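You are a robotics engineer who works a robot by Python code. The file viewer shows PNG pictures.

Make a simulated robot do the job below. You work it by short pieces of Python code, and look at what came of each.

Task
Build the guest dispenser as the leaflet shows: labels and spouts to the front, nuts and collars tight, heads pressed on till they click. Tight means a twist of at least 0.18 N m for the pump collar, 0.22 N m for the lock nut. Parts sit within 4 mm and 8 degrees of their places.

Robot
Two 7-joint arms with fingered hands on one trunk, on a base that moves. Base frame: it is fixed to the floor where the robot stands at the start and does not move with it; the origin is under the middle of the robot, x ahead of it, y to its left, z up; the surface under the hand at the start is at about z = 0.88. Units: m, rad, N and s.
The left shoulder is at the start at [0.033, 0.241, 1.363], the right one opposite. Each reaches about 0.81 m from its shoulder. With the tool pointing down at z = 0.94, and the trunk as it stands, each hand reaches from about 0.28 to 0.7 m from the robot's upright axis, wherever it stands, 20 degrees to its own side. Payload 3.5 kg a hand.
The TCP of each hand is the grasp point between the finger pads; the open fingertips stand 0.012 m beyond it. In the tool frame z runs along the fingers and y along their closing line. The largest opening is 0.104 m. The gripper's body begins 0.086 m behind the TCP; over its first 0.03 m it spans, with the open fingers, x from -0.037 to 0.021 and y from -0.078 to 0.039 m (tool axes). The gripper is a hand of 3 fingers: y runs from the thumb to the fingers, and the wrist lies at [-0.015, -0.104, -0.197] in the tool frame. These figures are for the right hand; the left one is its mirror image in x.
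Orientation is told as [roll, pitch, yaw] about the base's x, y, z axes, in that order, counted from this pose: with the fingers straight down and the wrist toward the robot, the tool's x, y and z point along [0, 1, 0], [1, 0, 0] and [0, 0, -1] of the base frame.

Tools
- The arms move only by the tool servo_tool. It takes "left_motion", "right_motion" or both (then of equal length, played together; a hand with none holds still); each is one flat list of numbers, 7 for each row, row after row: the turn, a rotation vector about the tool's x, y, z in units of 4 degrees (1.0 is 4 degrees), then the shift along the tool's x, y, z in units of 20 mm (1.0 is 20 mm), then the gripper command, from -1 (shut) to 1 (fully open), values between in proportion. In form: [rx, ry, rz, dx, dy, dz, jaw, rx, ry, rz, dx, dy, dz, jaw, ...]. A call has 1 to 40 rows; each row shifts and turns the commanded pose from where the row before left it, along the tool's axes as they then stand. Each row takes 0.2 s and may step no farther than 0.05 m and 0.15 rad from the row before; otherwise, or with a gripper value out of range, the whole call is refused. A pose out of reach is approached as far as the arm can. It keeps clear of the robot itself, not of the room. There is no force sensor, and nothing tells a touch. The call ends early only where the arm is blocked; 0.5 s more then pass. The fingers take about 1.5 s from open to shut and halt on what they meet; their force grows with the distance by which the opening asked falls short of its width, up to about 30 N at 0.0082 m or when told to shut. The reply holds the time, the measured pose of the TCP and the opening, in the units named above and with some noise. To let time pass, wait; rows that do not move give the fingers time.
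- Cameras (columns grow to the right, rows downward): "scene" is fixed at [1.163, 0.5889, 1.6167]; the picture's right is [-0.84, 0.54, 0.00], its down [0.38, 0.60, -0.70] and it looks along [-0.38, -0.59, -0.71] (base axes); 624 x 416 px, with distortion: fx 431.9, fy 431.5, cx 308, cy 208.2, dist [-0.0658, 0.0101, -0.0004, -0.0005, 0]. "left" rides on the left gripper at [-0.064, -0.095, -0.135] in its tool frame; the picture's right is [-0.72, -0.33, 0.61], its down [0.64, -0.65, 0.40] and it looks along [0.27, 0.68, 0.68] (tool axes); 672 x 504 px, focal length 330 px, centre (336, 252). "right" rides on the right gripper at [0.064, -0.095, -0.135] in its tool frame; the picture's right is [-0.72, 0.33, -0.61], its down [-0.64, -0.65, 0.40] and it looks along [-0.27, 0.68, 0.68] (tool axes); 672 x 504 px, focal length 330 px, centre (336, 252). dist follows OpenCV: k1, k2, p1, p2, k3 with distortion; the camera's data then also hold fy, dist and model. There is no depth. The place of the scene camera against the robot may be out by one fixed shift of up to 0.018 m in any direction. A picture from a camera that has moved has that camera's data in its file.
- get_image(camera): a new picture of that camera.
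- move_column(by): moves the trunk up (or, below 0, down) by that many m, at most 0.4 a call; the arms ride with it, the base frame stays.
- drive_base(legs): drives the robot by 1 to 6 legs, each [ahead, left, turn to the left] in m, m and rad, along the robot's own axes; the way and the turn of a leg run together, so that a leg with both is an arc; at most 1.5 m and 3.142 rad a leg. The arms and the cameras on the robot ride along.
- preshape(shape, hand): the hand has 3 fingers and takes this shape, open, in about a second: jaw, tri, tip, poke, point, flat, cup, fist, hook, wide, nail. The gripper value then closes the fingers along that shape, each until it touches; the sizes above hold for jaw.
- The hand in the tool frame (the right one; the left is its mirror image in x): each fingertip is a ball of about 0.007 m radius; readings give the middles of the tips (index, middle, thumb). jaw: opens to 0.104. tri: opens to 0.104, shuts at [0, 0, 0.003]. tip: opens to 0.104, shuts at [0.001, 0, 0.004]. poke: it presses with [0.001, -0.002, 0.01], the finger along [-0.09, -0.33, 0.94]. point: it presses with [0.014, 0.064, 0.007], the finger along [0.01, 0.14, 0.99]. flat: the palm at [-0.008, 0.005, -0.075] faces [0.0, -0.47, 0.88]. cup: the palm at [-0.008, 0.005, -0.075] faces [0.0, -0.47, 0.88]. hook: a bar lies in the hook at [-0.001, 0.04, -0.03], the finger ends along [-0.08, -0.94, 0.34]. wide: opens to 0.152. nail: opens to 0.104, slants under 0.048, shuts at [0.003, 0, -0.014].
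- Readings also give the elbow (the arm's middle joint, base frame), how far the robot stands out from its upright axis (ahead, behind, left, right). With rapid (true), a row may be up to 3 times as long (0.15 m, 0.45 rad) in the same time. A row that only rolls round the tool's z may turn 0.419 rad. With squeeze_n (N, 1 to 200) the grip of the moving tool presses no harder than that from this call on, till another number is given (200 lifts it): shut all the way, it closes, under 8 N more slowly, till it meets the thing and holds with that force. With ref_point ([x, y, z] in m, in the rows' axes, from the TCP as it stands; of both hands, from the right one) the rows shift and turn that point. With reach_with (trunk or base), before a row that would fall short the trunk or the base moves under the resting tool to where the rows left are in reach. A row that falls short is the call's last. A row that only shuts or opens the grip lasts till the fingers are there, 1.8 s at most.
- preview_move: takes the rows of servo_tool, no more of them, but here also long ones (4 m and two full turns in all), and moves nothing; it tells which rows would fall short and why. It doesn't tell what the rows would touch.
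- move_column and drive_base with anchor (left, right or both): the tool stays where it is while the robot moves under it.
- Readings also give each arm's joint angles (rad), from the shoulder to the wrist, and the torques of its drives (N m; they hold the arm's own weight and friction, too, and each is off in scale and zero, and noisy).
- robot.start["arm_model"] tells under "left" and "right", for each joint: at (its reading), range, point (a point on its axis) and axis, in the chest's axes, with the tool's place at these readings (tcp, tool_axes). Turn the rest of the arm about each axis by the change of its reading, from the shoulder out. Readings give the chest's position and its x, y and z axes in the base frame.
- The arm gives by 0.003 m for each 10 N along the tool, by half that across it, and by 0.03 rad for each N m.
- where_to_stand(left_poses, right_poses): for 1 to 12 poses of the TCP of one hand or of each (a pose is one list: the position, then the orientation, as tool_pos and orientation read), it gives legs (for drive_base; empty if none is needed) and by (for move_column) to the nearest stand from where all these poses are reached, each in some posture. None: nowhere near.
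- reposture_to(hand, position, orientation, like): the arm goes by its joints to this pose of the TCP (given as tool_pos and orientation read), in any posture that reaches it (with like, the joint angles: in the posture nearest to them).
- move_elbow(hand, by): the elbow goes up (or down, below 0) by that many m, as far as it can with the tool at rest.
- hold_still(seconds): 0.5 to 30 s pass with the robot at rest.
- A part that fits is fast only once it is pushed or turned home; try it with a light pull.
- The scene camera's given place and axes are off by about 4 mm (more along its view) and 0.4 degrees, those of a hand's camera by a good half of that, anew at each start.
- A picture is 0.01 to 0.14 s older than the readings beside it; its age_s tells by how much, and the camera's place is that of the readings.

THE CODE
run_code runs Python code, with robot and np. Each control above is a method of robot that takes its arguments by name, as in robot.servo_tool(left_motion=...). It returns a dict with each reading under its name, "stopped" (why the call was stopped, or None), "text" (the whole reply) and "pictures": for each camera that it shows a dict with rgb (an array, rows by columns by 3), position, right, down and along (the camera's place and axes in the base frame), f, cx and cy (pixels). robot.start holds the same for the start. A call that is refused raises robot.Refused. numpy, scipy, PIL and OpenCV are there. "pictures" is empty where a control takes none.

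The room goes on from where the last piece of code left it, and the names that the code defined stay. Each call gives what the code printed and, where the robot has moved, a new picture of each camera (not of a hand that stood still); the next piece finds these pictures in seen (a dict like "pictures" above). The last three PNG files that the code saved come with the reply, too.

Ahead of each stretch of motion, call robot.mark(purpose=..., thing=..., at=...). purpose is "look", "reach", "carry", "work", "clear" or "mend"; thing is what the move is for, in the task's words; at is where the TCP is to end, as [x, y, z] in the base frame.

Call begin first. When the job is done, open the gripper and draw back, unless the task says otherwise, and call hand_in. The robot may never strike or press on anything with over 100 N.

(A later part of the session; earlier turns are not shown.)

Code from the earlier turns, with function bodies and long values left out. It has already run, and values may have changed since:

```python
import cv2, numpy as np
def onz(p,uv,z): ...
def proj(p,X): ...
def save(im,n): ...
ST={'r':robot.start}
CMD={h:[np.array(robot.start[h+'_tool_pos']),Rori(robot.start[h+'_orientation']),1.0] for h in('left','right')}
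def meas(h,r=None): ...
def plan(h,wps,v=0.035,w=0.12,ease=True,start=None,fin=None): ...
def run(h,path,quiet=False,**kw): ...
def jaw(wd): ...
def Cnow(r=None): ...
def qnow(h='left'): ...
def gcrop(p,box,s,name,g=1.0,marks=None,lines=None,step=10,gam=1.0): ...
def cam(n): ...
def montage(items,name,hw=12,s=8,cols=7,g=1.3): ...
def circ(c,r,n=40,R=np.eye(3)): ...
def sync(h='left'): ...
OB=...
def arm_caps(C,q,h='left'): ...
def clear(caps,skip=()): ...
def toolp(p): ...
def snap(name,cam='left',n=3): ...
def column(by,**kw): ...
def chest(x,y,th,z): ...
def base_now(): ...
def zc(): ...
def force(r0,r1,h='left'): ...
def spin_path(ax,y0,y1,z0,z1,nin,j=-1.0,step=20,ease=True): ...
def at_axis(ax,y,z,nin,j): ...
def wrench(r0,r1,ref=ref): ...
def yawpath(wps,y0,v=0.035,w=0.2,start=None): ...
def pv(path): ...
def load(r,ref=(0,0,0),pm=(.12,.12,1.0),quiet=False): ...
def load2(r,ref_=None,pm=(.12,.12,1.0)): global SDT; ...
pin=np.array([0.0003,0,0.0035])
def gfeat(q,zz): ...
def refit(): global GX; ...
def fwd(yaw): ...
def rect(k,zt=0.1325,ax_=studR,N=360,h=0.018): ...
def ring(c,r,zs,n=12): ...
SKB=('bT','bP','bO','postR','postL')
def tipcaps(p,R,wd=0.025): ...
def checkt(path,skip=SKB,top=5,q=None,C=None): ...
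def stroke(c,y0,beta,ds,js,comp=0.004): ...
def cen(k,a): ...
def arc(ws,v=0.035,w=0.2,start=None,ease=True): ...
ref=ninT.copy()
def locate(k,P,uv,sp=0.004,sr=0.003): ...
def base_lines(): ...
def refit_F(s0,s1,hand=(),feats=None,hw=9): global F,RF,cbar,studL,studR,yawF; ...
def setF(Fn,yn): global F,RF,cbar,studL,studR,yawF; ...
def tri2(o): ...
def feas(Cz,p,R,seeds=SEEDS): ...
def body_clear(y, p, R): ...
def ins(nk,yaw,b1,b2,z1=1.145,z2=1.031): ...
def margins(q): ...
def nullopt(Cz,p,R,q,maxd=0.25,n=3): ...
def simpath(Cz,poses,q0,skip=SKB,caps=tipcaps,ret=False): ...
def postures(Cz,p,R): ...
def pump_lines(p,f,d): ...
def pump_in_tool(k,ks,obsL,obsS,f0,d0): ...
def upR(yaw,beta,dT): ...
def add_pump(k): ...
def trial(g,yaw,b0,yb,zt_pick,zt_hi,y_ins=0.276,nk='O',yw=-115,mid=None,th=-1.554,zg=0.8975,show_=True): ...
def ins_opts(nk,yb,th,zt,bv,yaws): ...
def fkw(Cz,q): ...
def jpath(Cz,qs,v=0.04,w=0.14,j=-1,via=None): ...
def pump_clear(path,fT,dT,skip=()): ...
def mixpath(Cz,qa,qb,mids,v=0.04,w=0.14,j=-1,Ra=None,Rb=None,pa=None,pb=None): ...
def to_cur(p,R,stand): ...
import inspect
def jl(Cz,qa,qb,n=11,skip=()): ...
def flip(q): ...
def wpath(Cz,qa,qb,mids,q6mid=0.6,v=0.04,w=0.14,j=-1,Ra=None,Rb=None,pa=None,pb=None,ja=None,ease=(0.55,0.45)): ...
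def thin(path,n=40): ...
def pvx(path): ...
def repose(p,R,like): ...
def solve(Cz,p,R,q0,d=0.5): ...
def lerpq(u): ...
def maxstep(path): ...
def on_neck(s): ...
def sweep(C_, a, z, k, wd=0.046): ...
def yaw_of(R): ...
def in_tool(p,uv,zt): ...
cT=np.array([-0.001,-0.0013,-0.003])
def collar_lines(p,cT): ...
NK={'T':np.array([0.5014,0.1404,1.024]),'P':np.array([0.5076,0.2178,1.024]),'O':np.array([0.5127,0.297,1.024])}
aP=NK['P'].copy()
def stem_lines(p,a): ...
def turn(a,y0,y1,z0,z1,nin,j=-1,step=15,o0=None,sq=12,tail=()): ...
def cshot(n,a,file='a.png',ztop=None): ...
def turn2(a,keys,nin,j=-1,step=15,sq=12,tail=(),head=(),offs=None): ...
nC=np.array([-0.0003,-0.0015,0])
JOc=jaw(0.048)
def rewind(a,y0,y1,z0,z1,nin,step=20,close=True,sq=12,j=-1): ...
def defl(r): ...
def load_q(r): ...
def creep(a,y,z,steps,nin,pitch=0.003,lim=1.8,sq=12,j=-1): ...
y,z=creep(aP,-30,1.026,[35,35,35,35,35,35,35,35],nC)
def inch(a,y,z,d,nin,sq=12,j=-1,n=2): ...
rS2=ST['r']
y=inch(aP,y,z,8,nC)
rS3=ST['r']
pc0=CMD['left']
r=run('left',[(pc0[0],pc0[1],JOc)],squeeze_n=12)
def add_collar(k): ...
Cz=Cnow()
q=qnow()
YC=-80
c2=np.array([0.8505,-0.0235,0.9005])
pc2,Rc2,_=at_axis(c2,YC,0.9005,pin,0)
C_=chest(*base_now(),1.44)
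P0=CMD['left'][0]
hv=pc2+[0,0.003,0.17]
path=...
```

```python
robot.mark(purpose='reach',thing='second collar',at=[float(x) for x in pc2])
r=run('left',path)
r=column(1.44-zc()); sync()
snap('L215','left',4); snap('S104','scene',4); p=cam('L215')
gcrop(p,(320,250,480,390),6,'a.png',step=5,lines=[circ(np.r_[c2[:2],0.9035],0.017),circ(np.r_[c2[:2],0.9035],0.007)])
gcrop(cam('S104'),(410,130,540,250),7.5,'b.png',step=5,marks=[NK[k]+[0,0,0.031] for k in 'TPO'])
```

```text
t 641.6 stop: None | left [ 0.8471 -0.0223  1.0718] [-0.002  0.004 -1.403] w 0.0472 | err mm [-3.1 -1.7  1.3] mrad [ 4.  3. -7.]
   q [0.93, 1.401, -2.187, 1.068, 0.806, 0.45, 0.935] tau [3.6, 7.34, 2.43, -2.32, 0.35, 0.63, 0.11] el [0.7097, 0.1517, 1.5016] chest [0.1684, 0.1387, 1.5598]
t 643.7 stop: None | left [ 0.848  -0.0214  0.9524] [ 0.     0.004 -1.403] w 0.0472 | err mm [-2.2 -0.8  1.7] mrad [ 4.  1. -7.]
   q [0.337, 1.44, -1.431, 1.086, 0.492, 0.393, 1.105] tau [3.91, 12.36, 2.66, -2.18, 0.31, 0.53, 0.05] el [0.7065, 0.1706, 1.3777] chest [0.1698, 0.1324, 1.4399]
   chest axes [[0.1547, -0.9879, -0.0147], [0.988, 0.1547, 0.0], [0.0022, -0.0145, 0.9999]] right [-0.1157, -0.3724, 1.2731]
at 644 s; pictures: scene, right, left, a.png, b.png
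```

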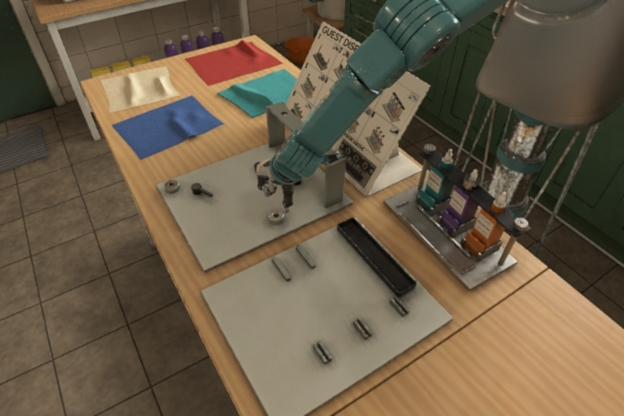

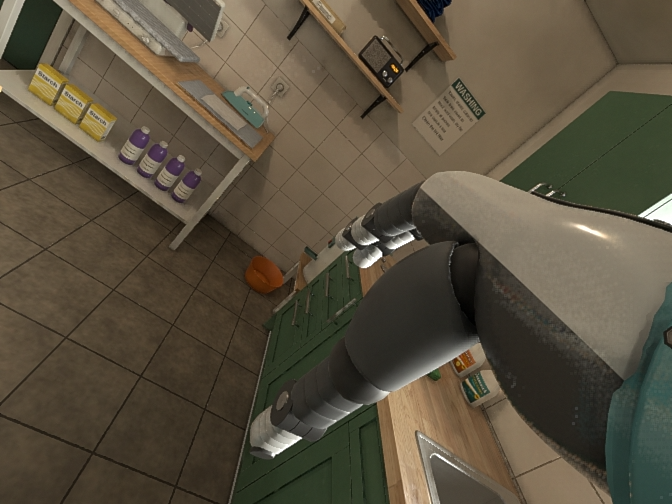

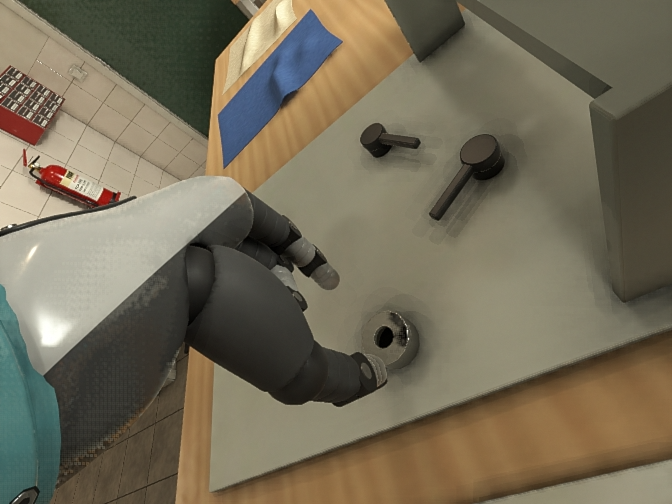

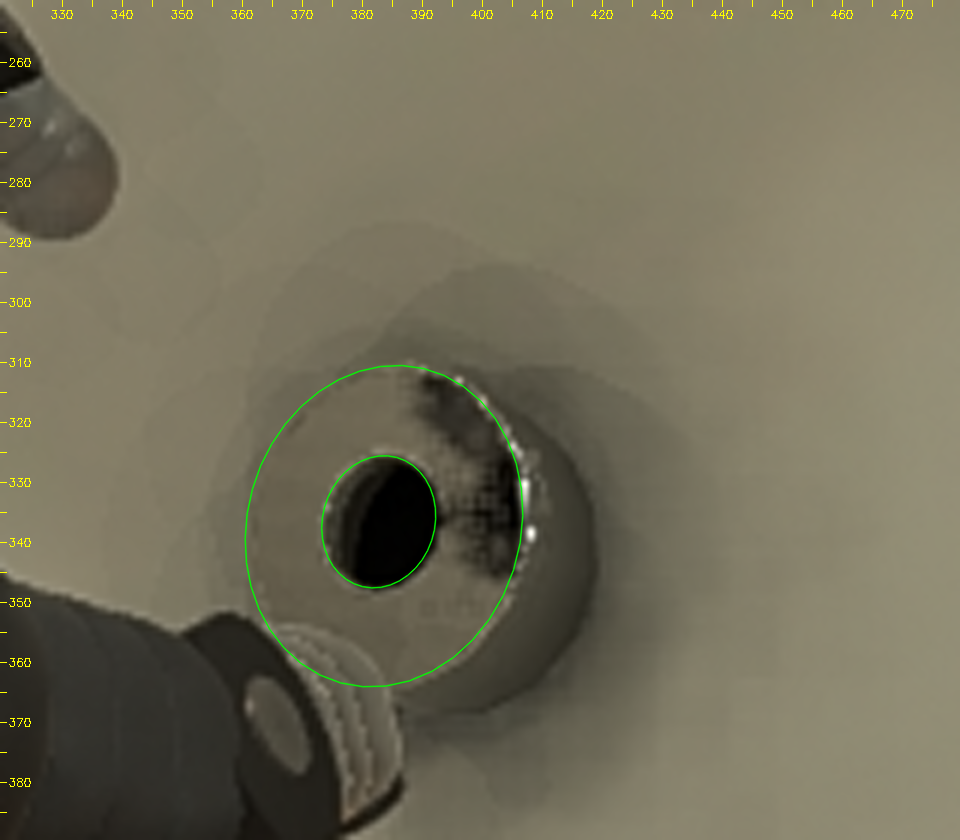

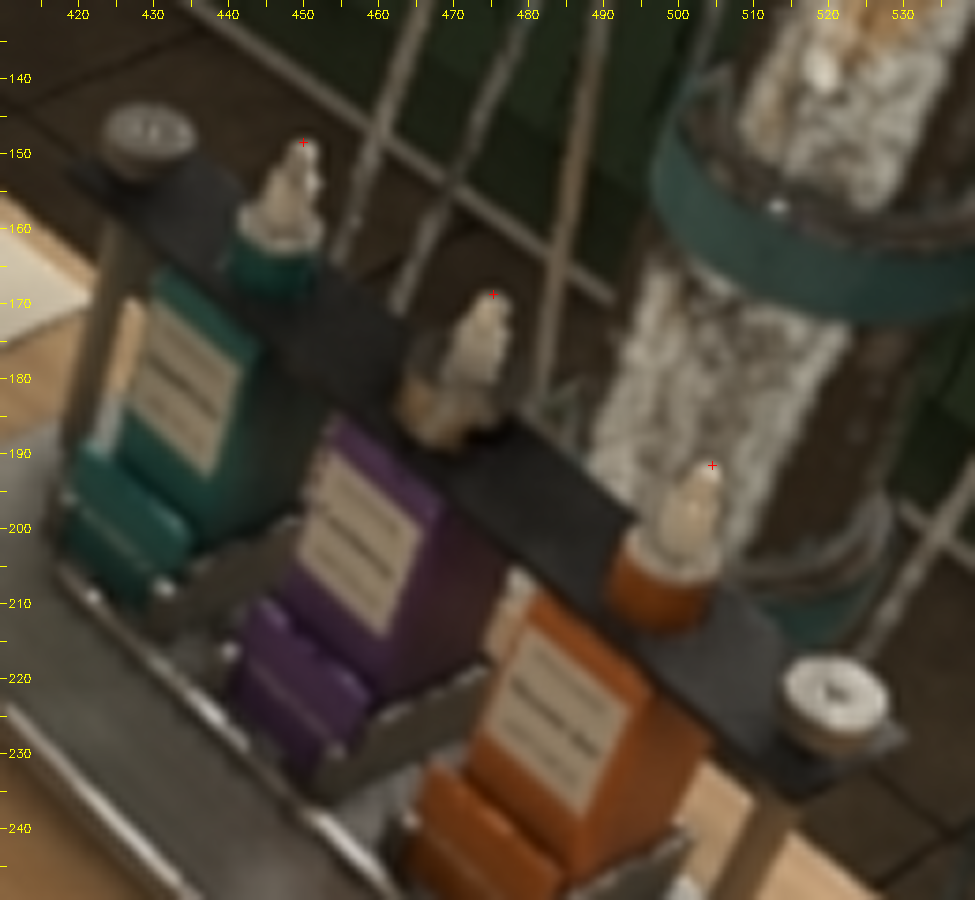

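```python
cc=onz(p,(383,336.8),0.9035); print(cc)
pc2,Rc2,_=at_axis(cc,YC,0.9003,np.array([-0.0003,-0.001,0]),0)
path=plan('left',[(pc2+[0,0,0.018],Rc2,jaw(0.048)),(pc2,Rc2,jaw(0.046))],v=0.016)+[(pc2,Rc2,jaw(0.042)),(pc2,Rc2,-1)]
print(pv(path)); r=run('left',path,squeeze_n=12); print(r['left_fingertips'])
snap('L216','left',3); tpick=toolp(cam('L216'))[0]; print(tpick)
assert 0.022<r['left_grip_width']<0.034
robot.mark(purpose='carry',thing='second collar to the orange pump',at=[0.513,0.297,1.072])
r=column(1.56-zc()); sync(); print(r['left_fingertips'])
snap('L217','left',4); p=cam('L217')
gcrop(p,(300,270,400,360),9,'a.png',step=5,lines=collar_lines(p,cT))
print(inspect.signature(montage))
ims=[]
for k in('L206','L207','L209','L212','L214','L200'):
    pp=cam(k); u=proj(pp,np.r_[NK['O'][:2],1.047]); x0,y0=int(u[0])-30,int(u[1])-30
    ims.append(gcrop(pp,(x0,y0,x0+60,y0+60),6,None,lines=stem_lines(pp,NK['O'])[:8]))
save(np.vstack([np.hstack(ims[:3]),np.hstack(ims[3:])]),'b.png')
```

```text
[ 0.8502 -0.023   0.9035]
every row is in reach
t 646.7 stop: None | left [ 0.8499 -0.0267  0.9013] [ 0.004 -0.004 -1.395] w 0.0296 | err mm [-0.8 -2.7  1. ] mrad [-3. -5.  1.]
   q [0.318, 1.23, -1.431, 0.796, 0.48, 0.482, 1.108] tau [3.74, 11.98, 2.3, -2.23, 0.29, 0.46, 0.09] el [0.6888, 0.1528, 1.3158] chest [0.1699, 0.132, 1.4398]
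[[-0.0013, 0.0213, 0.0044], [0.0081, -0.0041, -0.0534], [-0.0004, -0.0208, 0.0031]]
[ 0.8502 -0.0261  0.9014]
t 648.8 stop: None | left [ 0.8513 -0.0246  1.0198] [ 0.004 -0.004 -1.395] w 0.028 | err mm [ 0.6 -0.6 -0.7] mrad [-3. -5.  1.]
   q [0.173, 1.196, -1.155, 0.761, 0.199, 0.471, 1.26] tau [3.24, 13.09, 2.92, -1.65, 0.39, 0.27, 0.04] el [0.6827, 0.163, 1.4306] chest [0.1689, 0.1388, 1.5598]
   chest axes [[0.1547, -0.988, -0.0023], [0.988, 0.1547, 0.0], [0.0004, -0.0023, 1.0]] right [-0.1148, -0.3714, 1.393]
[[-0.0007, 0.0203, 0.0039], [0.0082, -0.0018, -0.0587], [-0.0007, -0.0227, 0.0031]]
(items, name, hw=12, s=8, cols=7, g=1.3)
at 649 s; pictures: scene, right, left, a.png, b.png
```

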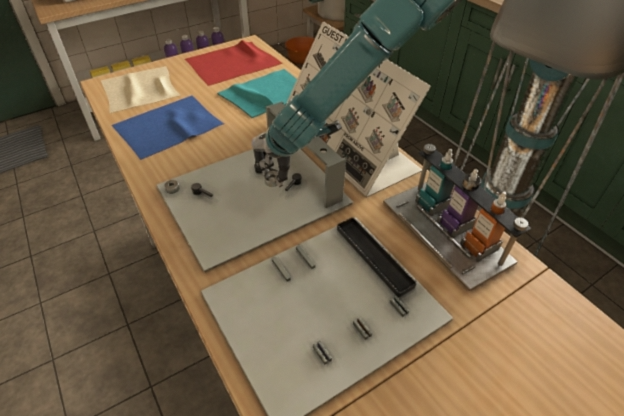

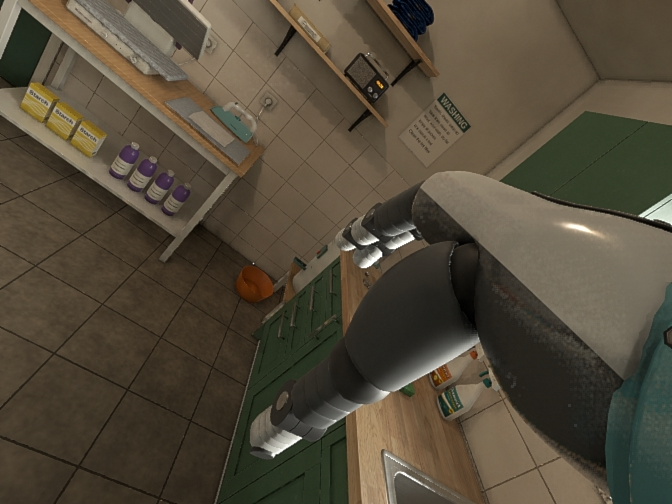

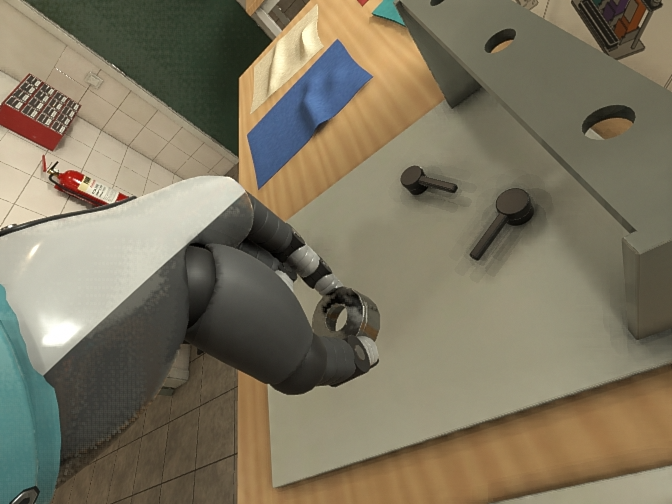

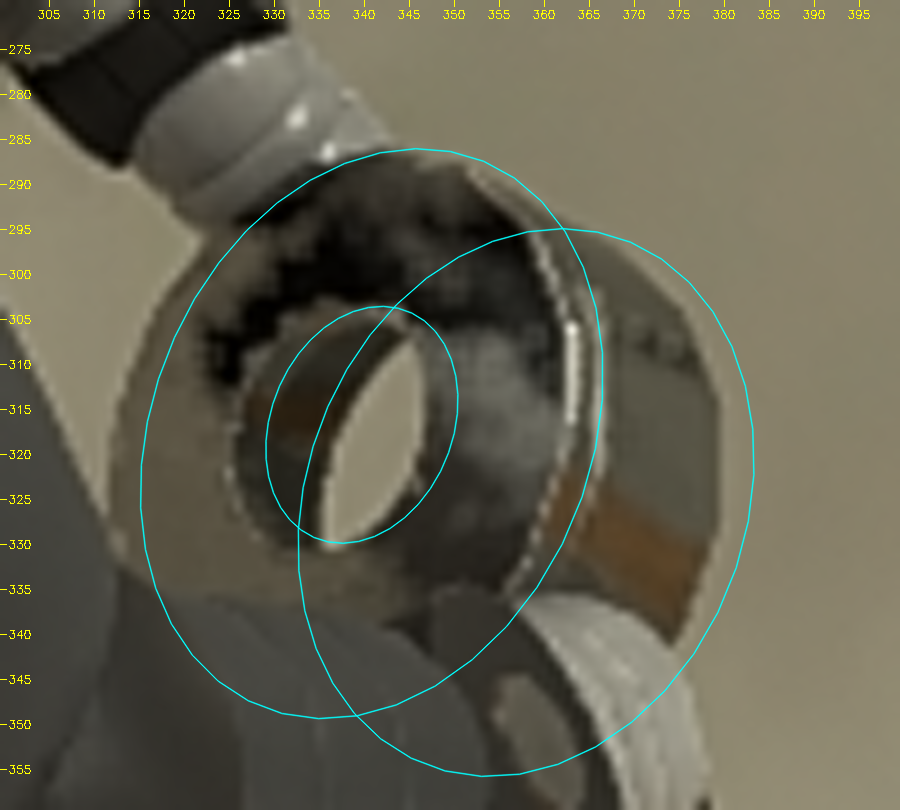

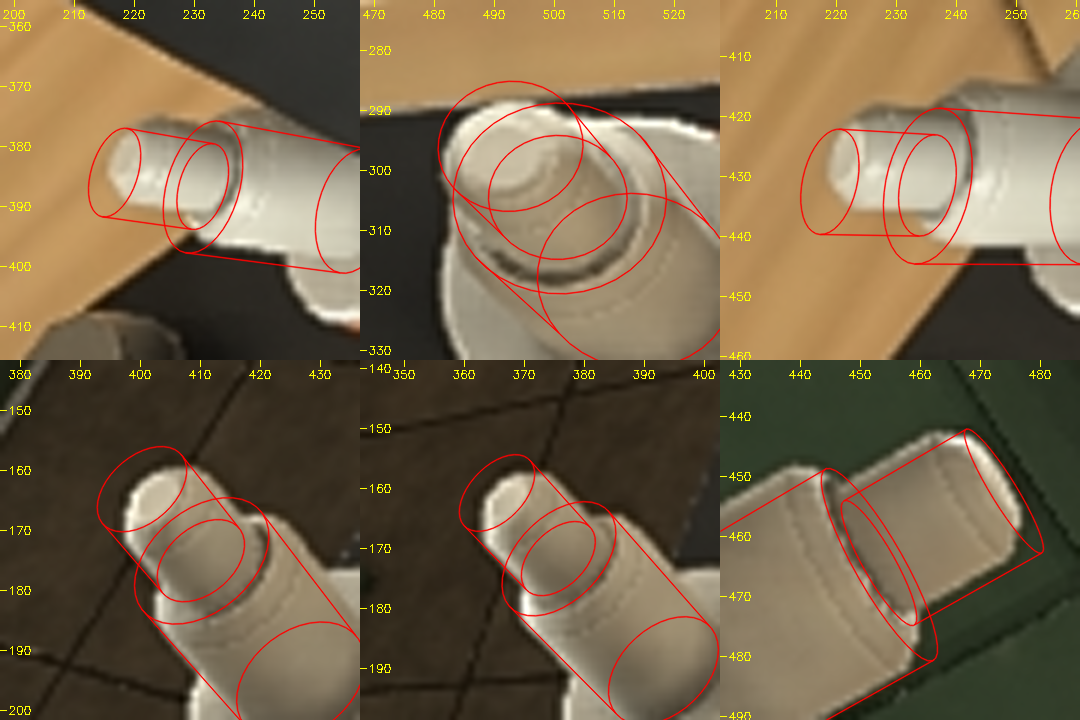

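```python
cT=in_tool(p,(336.2,316.6),-0.0025); print(cT)
Cz=Cnow(); q=qnow(); aO=NK['O'].copy()
for Y0,Y1 in((0,-340),(0,-360),(10,-360),(20,-350),(25,-350),(0,-375),(30,-340)):
    hv,Rv,_=at_axis(aO,Y0,1.066,cT,-1)
    path=yawpath([((0.77,0.07,1.075),-68,-1),((0.63,0.2,1.10),-35,-1),(hv+[0.012,-0.01,0.012],Y0-4,-1),(hv,Y0,-1)],YC,v=0.04,w=0.13)
    sp=spin_path(aO,Y0,Y1,1.036,1.034,cT,step=20)
    print(Y0,Y1,len(path),simpath(Cz,path,q)[::3],pvx(path+[at_axis(aO,Y0,1.036,cT,-1)]+sp))
```

```text
[ 0.0011  0.0003 -0.0025]
0 -340 14 ((0.18, 4, 10), array([-0.79,  1.04, -1.19,  2.12,  2.56,  1.67, -0.06])) left hand would fall short: row 33 (row 33: joint 3, 5 at its end (1 is at the shoulder); short by 0.002 m and 0.087 rad; another posture of the arm reaches the last pose; with reach_with the robot lo
0 -360 14 ((0.18, 4, 10), array([-0.79,  1.04, -1.19,  2.12,  2.56,  1.67, -0.06])) left hand would fall short: row 33, 34 (row 33: joint 3, 5 at its end (1 is at the shoulder); short by 0.001 m and 0.279 rad; another posture of the arm reaches the last pose; with reach_with the robo
10 -360 16 ((0.16, 4, 11), array([-0.88,  1.01, -1.03,  2.15,  2.66,  1.66, -0.02])) left hand would fall short: row 36, 37 (row 36: joint 3, 5 at its end (1 is at the shoulder); short by 0.002 m and 0.279 rad; another posture of the arm reaches the last pose; with reach_with the robo
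20 -350 17 ((0.12, 5, 15), array([-1.  ,  0.95, -0.82,  2.18,  2.74,  1.63, -0.01])) left hand would fall short: row 37, 38 (row 37: joint 3, 5 at its end (1 is at the shoulder); short by 0.002 m and 0.122 rad; another posture of the arm reaches the last pose; with reach_with the robo
25 -350 18 ((0.07, 5, 16), array([-1.05,  0.92, -0.72,  2.2 ,  2.79,  1.62, -0.01])) left hand would fall short: row 38, 39 (row 38: joint 3, 5 at its end (1 is at the shoulder); short by 0.002 m and 0.122 rad; another posture of the arm reaches the last pose; with reach_with the robo
0 -375 14 ((0.18, 4, 10), array([-0.79,  1.04, -1.19,  2.12,  2.56,  1.67, -0.06])) left hand would fall short: row 33, 34, 35 (row 33: joint 3, 5 at its end (1 is at the shoulder); short by 0.001 m and 0.227 rad; another posture of the arm reaches the last pose; with reach_with the 
30 -340 18 ((0.03, 5, 16), array([-1.12,  0.85, -0.59,  2.21,  2.82,  1.6 , -0.05])) left hand would fall short: row 39 (row 39: joint 3, 5 at its end (1 is at the shoulder); short by 0.002 m and 0.087 rad; another posture of the arm reaches the last pose; with reach_with the robot lo
at 649 s; pictures: scene
```

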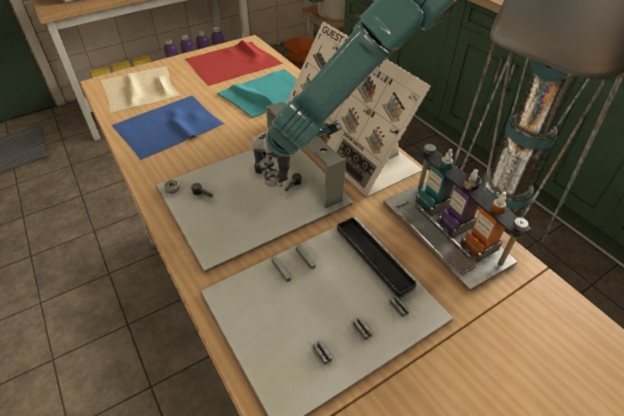

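```python
Y0=0; off=np.array([0.0015,-0.0005,0])
hv,Rv,_=at_axis(aO+off,Y0,1.069,cT,-1)
path=yawpath([((0.77,0.07,1.075),-68,-1),((0.63,0.2,1.10),-35,-1),(hv+[0.012,-0.01,0.012],Y0-4,-1),(hv,Y0,-1)],YC,v=0.038,w=0.125)
print(maxstep(path),simpath(Cz,path,q),pv(path))
r=run('left',path,squeeze_n=12); print(r['left_fingertips'])
snap('L218','left',4); p=cam('L218'); t,R=toolp(p); print(t,t+R@cT-aO)
gcrop(p,(300,270,440,380),7,'a.png',step=5,lines=stem_lines(p,aO)+collar_lines(p,cT))
```

```text
(np.float64(0.03823511473221888), np.float64(0.12275251155946189)) ((0.18, 4, 10), 'step 0.56', (0.025, 'idx2', 'pO', 14), array([-0.78,  1.05, -1.21,  2.13,  2.57,  1.68, -0.05])) every row is in reach
t 652.3 stop: None | left [0.5121 0.2943 1.071 ] [0.002 0.002 0.   ] w 0.0282 | err mm [-1.8 -1.1  2. ] mrad [ 2.  2. -0.]
   q [-0.862, 1.028, -1.11, 2.135, 2.541, 1.655, -0.094] tau [-5.93, 4.36, -2.14, 2.66, -0.14, 0.67, 0.05] el [0.6336, 0.32, 1.4377] chest [0.1698, 0.1375, 1.5623]
[[-0.0007, 0.0203, 0.0039], [0.0082, -0.0018, -0.0587], [0.0005, -0.0217, 0.0028]]
[0.512  0.2936 1.0722] [-0.0003 -0.0024  0.0507]
at 652 s; pictures: scene, left, a.png
```

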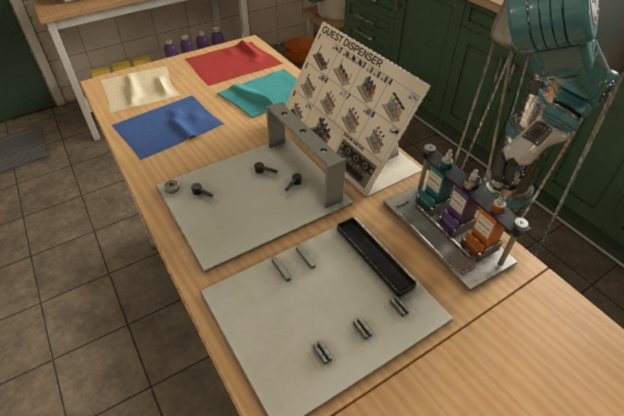

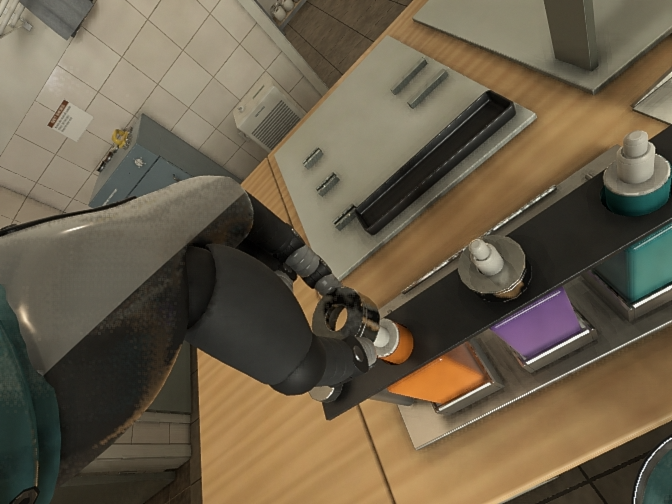

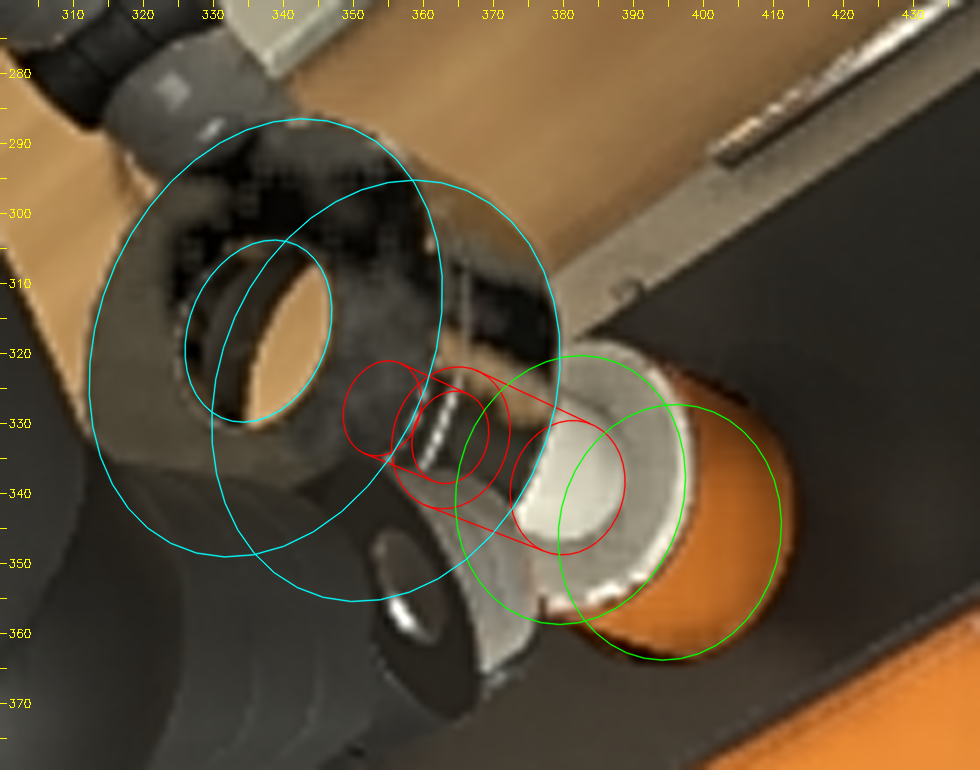

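```python
sO=onz(p,(381.7,337.7),1.026); e=sO-(t+R@cT); e[2]=0; print(sO,e*1e3)
off=off+e-np.array([0.0005,0.0003,0])
robot.mark(purpose='carry',thing='second collar over the orange pump',at=[0.513,0.296,1.036])
r=run('left',[at_axis(aO+off,Y0,z_,cT,-1) for z_ in(1.066,1.060,1.054,1.050)],squeeze_n=12); print(r['left_fingertips'])
snap('L219','left',4); p=cam('L219'); t,R=toolp(p); print(t,t+R@cT-aO)
gcrop(p,(300,270,420,370),8,'a.png',step=5,lines=stem_lines(p,aO)[4:8]+collar_lines(p,cT)[:2])
```

```text
[0.5129 0.2958 1.026 ] [0.5793 1.2028 0.    ]
t 653.5 stop: None | left [0.5125 0.2955 1.0513] [ 0.002  0.002 -0.001] w 0.0282 | err mm [-1.4 -0.8  1.3] mrad [ 2.  2. -1.]
   q [-0.836, 0.99, -1.103, 2.058, 2.55, 1.609, -0.098] tau [-5.62, 3.94, -2.06, 2.45, -0.15, 0.71, 0.09] el [0.6211, 0.3212, 1.4286] chest [0.1697, 0.1377, 1.5623]
[[-0.0007, 0.0203, 0.0039], [0.0082, -0.0018, -0.0587], [0.0005, -0.0217, 0.0028]]
[0.5125 0.2959 1.0519] [ 0.0001 -0.      0.0304]
at 654 s; pictures: scene, left, a.png
```

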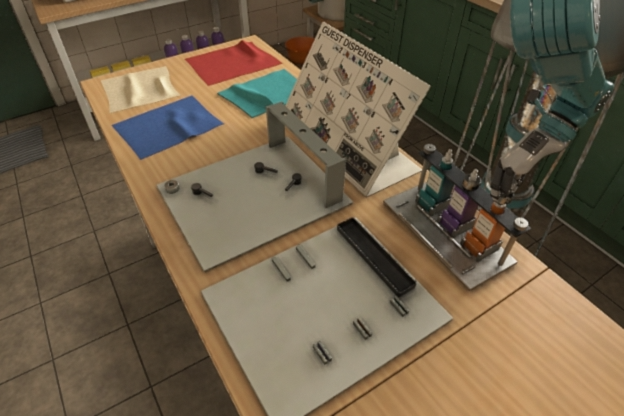

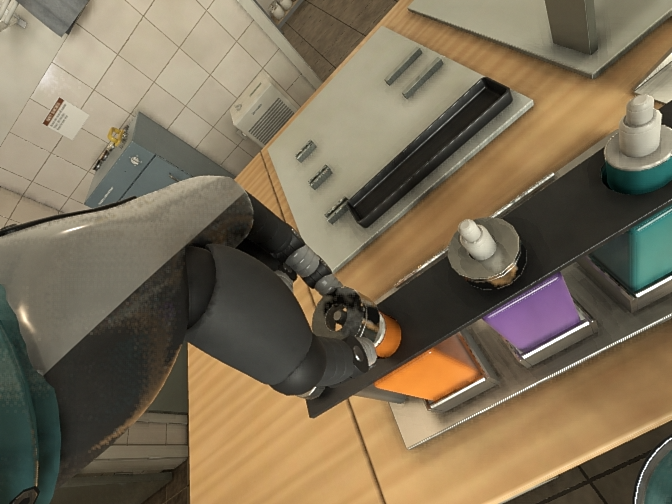

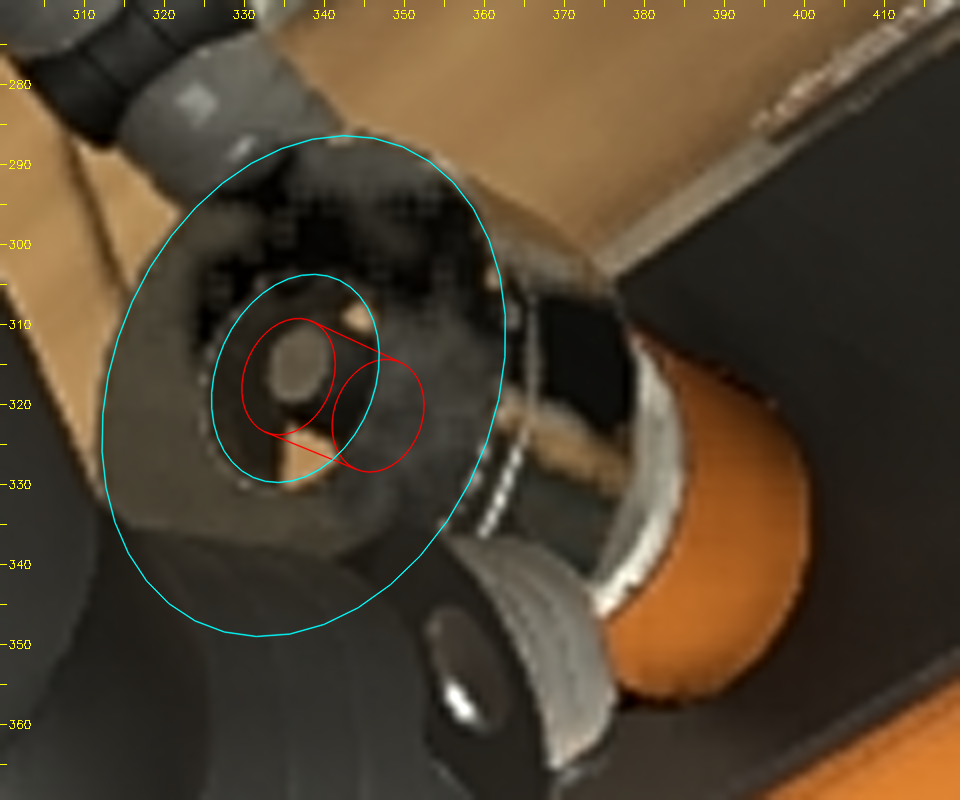

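```python
aO=np.array([0.5128,0.2963,1.024]); off=np.array([0.0012,0.0004,0])
r0_=ST['r']
r=run('left',[at_axis(aO+off,Y0,z_,cT,-1) for z_ in(1.046,1.041,1.037,1.0345,1.0333)],squeeze_n=12); f=force(r0_,r); print(f,r['left_fingertips'])
snap('L220','left',3); p=cam('L220'); gcrop(p,(290,270,410,370),8,'b.png',step=5,lines=collar_lines(p,cT)[:2])
assert meas('left')[0][2]<1.0375 and f[2]<12
robot.mark(purpose='work',thing='screw the collar on to the orange bottle',at=[float(aO[0]),float(aO[1]),1.027])
r=turn2(aO,[(0,1.0333),(-300,1.0303)],cT,offs=lambda y:off*max(0,1+y/60)); load(r,ref)
p=cshot('L221',aO,ztop=1.036)
```

```text
t 654.7 stop: None | left [0.5125 0.2941 1.0366] [ 0.002  0.002 -0.001] w 0.0282 | err mm [-1.2 -1.5  3.3] mrad [ 2.  2. -1.]
   q [-0.813, 0.958, -1.1, 1.998, 2.559, 1.576, -0.103] tau [-5.63, 3.65, -1.87, 2.12, -0.16, 0.68, 0.12] el [0.6184, 0.3194, 1.4191] chest [0.1696, 0.1376, 1.5623]
[-0.4  0.   1.1] [[-0.0007, 0.0203, 0.0039], [0.0082, -0.0018, -0.0587], [0.0005, -0.0217, 0.0028]]
t 659.9 stop: None | left [0.5124 0.2942 1.0333] [0.01  0.001 1.048] w 0.0277 | err mm [-1.1 -1.3  3. ] mrad [4. 9. 1.]
   q [0.375, 1.059, -2.197, 2.114, -2.707, 1.292, 1.028] tau [0.88, 5.35, -0.94, 3.03, 0.12, 0.42, 0.05] el [0.6651, 0.1491, 1.3985] chest [0.1692, 0.1379, 1.561]
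   tips [[-0.0007, 0.0203, 0.0039], [0.0082, -0.0018, -0.0587], [0.0005, -0.0205, 0.0032]]
  load F [-0.5 -1.  -0.8] M [-0.02 -0.02 -0.05] chi2 2.5 sdMz 0.07
   tcp [0.5128 0.2945 1.0337] axis in tool [0.9 1.6 0. ]
at 660 s; pictures: scene, left, b.png, a.png
```

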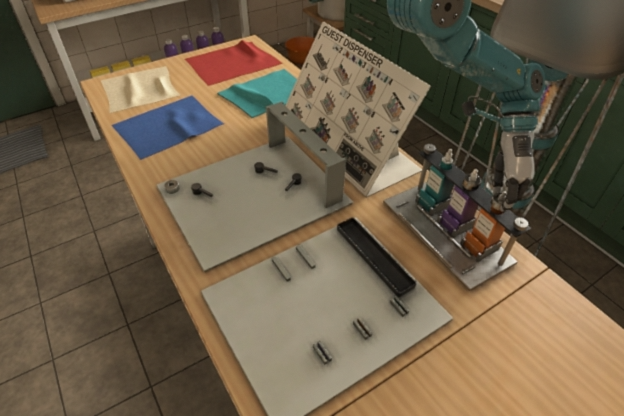

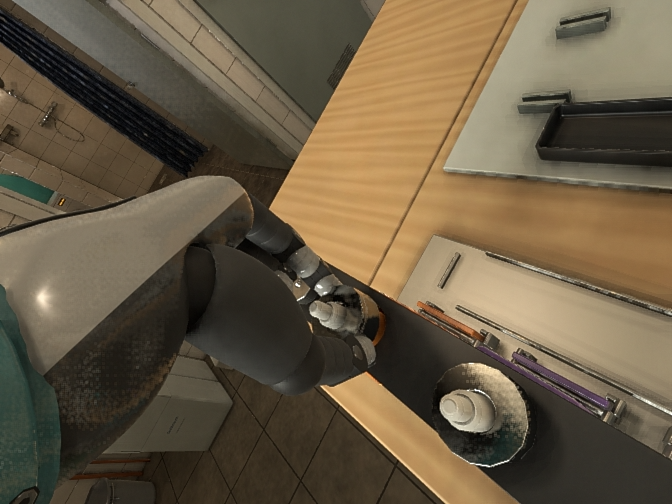

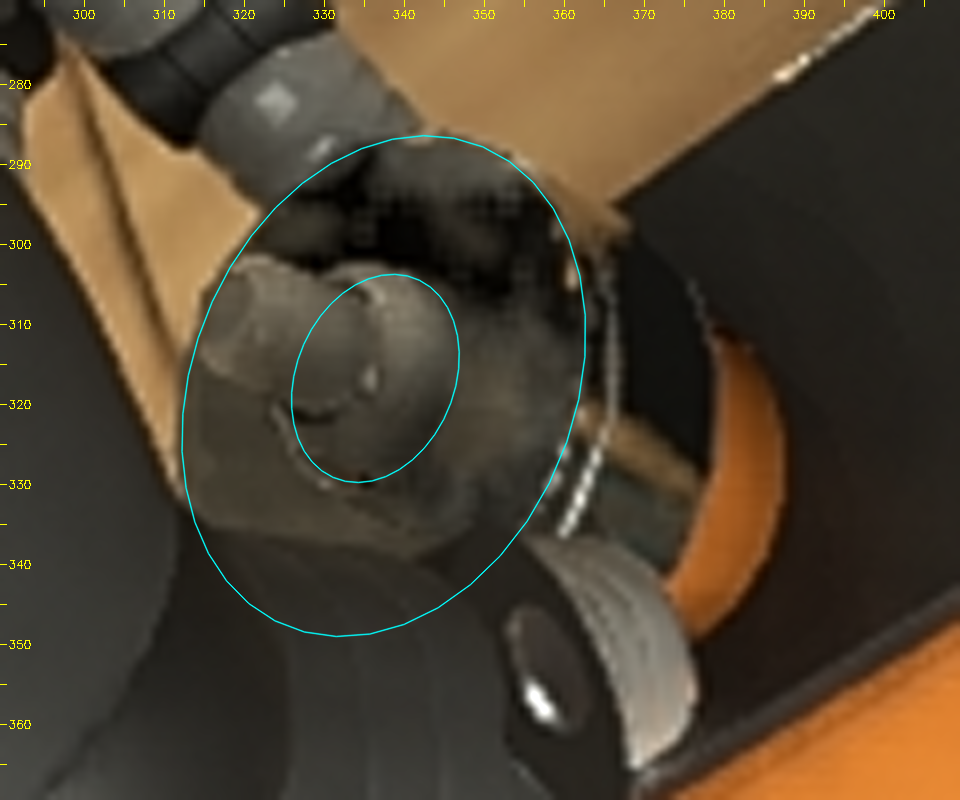

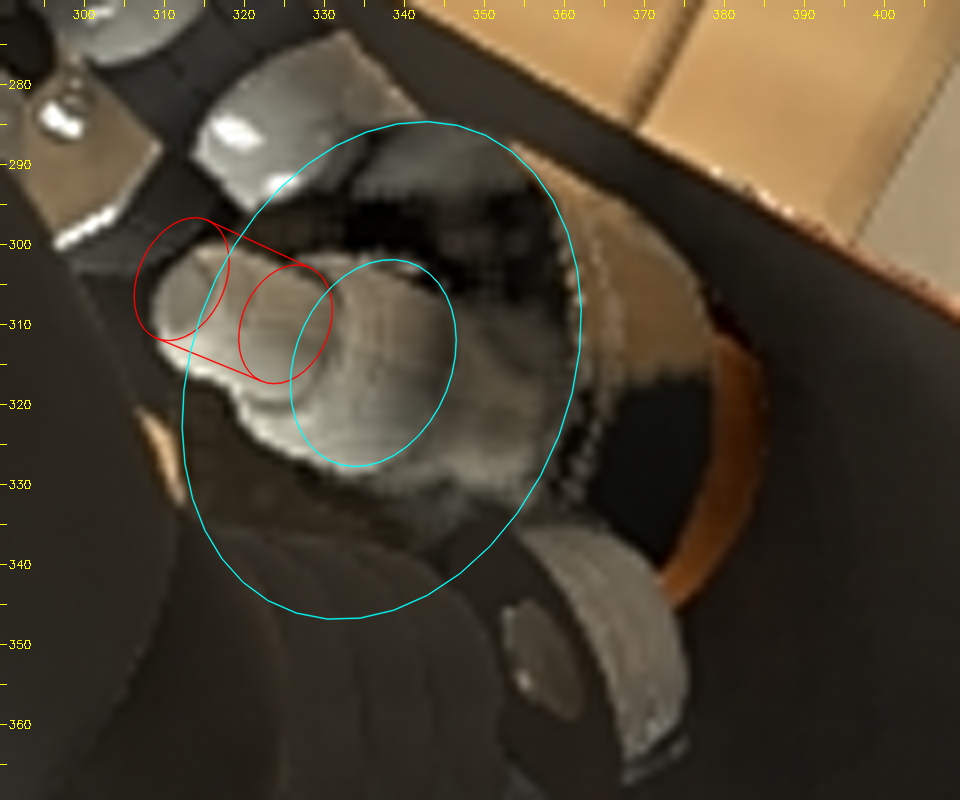

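```python
r=rewind(aO,-300,-10,1.031,1.0315,nC)
r=turn2(aO,[(-10,1.0315),(-310,1.0285)],nC); print(defl(r)); load(r,ref)
p=cshot('L222',aO,'b.png',ztop=1.034)
assert abs(defl(r)[0])<1.8
r=rewind(aO,-310,-10,1.029,1.029,nC)
r=turn2(aO,[(-10,1.029),(-310,1.026)],nC); print(defl(r)); load(r,ref)
p=cshot('L223',aO,ztop=1.0315)
```

```text
t 666.8 stop: None | left [0.5143 0.2963 1.0329] [-0.001  0.005 -0.174] w 0.03 | err mm [-0.  -0.   1.4] mrad [-0.  5.  1.]
   q [-0.89, 0.948, -1.047, 1.957, 2.41, 1.51, -0.209] tau [-5.91, 3.14, -1.97, 2.01, -0.19, 0.79, 0.1] el [0.6159, 0.3337, 1.4266] chest [0.1689, 0.1384, 1.5597]
   tips [[-0.0007, 0.0203, 0.0039], [0.0089, -0.004, -0.0526], [0.0005, -0.0233, 0.0035]]
t 672.3 stop: None | left [0.5118 0.2979 1.0308] [0.004 0.002 0.87 ] w 0.0299 | err mm [-1.7  0.3  2.3] mrad [ 1.  4. -3.]
   q [0.339, 1.002, -2.225, 2.1, -2.798, 1.403, 0.977] tau [-0.66, 5.08, -1.36, 3.38, 0.19, 0.44, 0.08] el [0.6546, 0.1517, 1.3822] chest [0.1689, 0.1375, 1.5585]
   tips [[-0.0005, 0.0188, 0.0041], [0.0094, -0.0029, -0.0589], [0.0, -0.023, 0.0018]]
(np.float64(-0.25), np.float64(-0.25))
  load F [-0.9 -0.3  0.1] M [-0.09 -0.03 -0.04] chi2 2.8 sdMz 0.07
   tcp [0.5123 0.2979 1.0312] axis in tool [-1.4 -0.9 -0. ]
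t 678.6 stop: None | left [0.5146 0.2956 1.0314] [ 0.001  0.01  -0.172] w 0.032 | err mm [ 0.3 -0.7  2.4] mrad [ 3. 10.  3.]
   q [-0.911, 0.939, -1.014, 1.951, 2.405, 1.491, -0.22] tau [-5.98, 3.24, -1.97, 1.89, -0.19, 0.71, 0.08] el [0.6115, 0.335, 1.4264] chest [0.1687, 0.1376, 1.559]
   tips [[-0.0012, 0.0198, 0.0031], [0.009, -0.0038, -0.0479], [0.0001, -0.0227, 0.0028]]
t 684.1 stop: None | left [0.5129 0.2972 1.0281] [0.004 0.004 0.873] w 0.0287 | err mm [-0.6 -0.4  2.1] mrad [-0.  6.  0.]
   q [0.339, 0.997, -2.224, 2.084, -2.794, 1.389, 0.976] tau [-0.87, 5.12, -1.28, 2.99, 0.36, 0.5, 0.09] el [0.6541, 0.1501, 1.3821] chest [0.1687, 0.1378, 1.5601]
   tips [[0.0, 0.0187, 0.0028], [0.0093, -0.0024, -0.0587], [0.0002, -0.0215, 0.0036]]
(np.float64(-0.1), np.float64(0.1))
  load F [-0.4  0.2 -0.7] M [-0.03 -0.05 -0.01] chi2 2.6 sdMz 0.07
   tcp [0.513  0.2975 1.0279] axis in tool [-0.6 -1.   0. ]
at 684 s; pictures: scene, left, b.png, a.png
```

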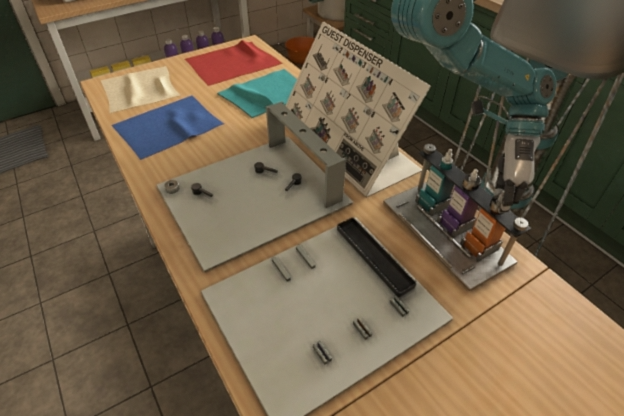

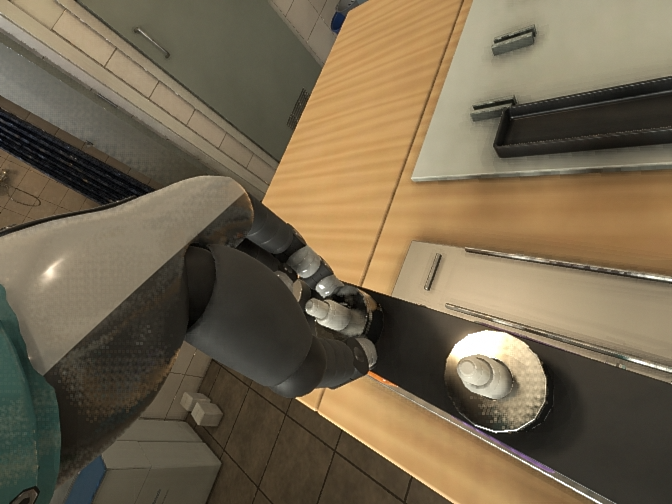

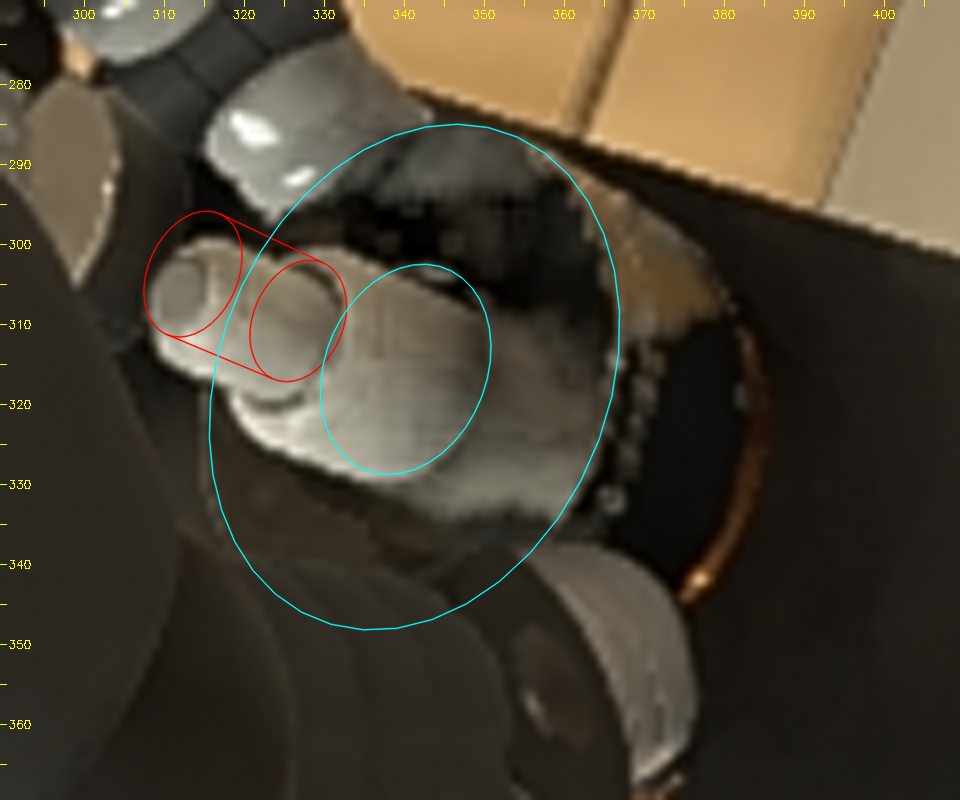

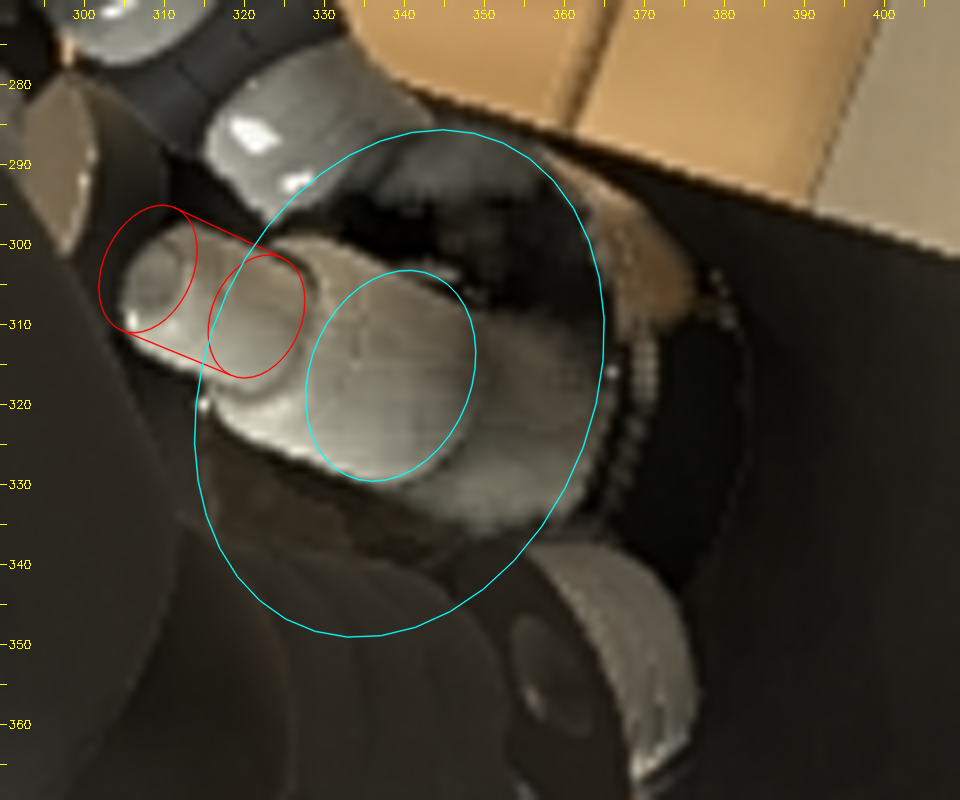

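```python
def tighten(a,y,z,nin,target=0.28,sq=12,maxn=5,d=9):
    r=robot.hold_still(seconds=0.5); ST['r']=r; Fw,Mw,_=load2(r)
    for i in range(maxn):
        if -Mw[2]>=target or np.linalg.norm(Fw[:2])>8: break
        r=run('left',[at_axis(a,y-d*s,z,nin,-1) for s in(0.5,1)],quiet=True,squeeze_n=sq); y-=d
        r=robot.hold_still(seconds=0.5); ST['r']=r; print('yaw',y,np.round(np.array(r['left_fingertips'])[[0,2]]*1e3,1).tolist(),'q7',r['left_joint torques'][6],end=' '); Fw,Mw,_=load2(r)
    return y
r=rewind(aO,-310,-20,1.0265,1.0265,nC)
y,z=creep(aO,-20,1.0265,[120,28,28,28,28,28,28],nC,lim=1.5)
p=cshot('L224',aO,ztop=1.030)
```

```text
t 690.7 stop: None | left [0.5144 0.2958 1.0286] [-0.001  0.009 -0.35 ] w 0.0288 | err mm [ 0.1 -0.3  2.1] mrad [ 2.  9. -1.]
   q [-0.916, 0.949, -1.042, 1.901, 2.283, 1.443, -0.286] tau [-6.88, 3.4, -2.48, 2.16, -0.12, 0.38, 0.07] el [0.6155, 0.3364, 1.4298] chest [0.1689, 0.1377, 1.5598]
   tips [[0.0002, 0.02, 0.0055], [0.0086, -0.0042, -0.048], [-0.0003, -0.0271, 0.003]]
yaw -140 z 1.0286 twist defl -0.8 side -0.2 w 0.0284 load F [-0.9 -0.9 -0.9] M [-0.    0.07 -0.04] chi2 2.7 sdMz 0.07
yaw -168 z 1.0276 twist defl -0.2 side -0.9 w 0.0282 load F [-0.6 -0.3  2.5] M [ 0.01  0.04 -0.07] chi2 3.5 sdMz 0.07
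yaw -196 z 1.0273 twist defl 2.0 side -2.4 w 0.0276 load F [-1.   1.1 -0.6] M [-0.03  0.05 -0.28] chi2 3.2 sdMz 0.09
   tcp [0.5101 0.2963 1.0273] axis in tool [-0.7 -2.6 -0. ]
at 696 s; pictures: scene, left, a.png
```

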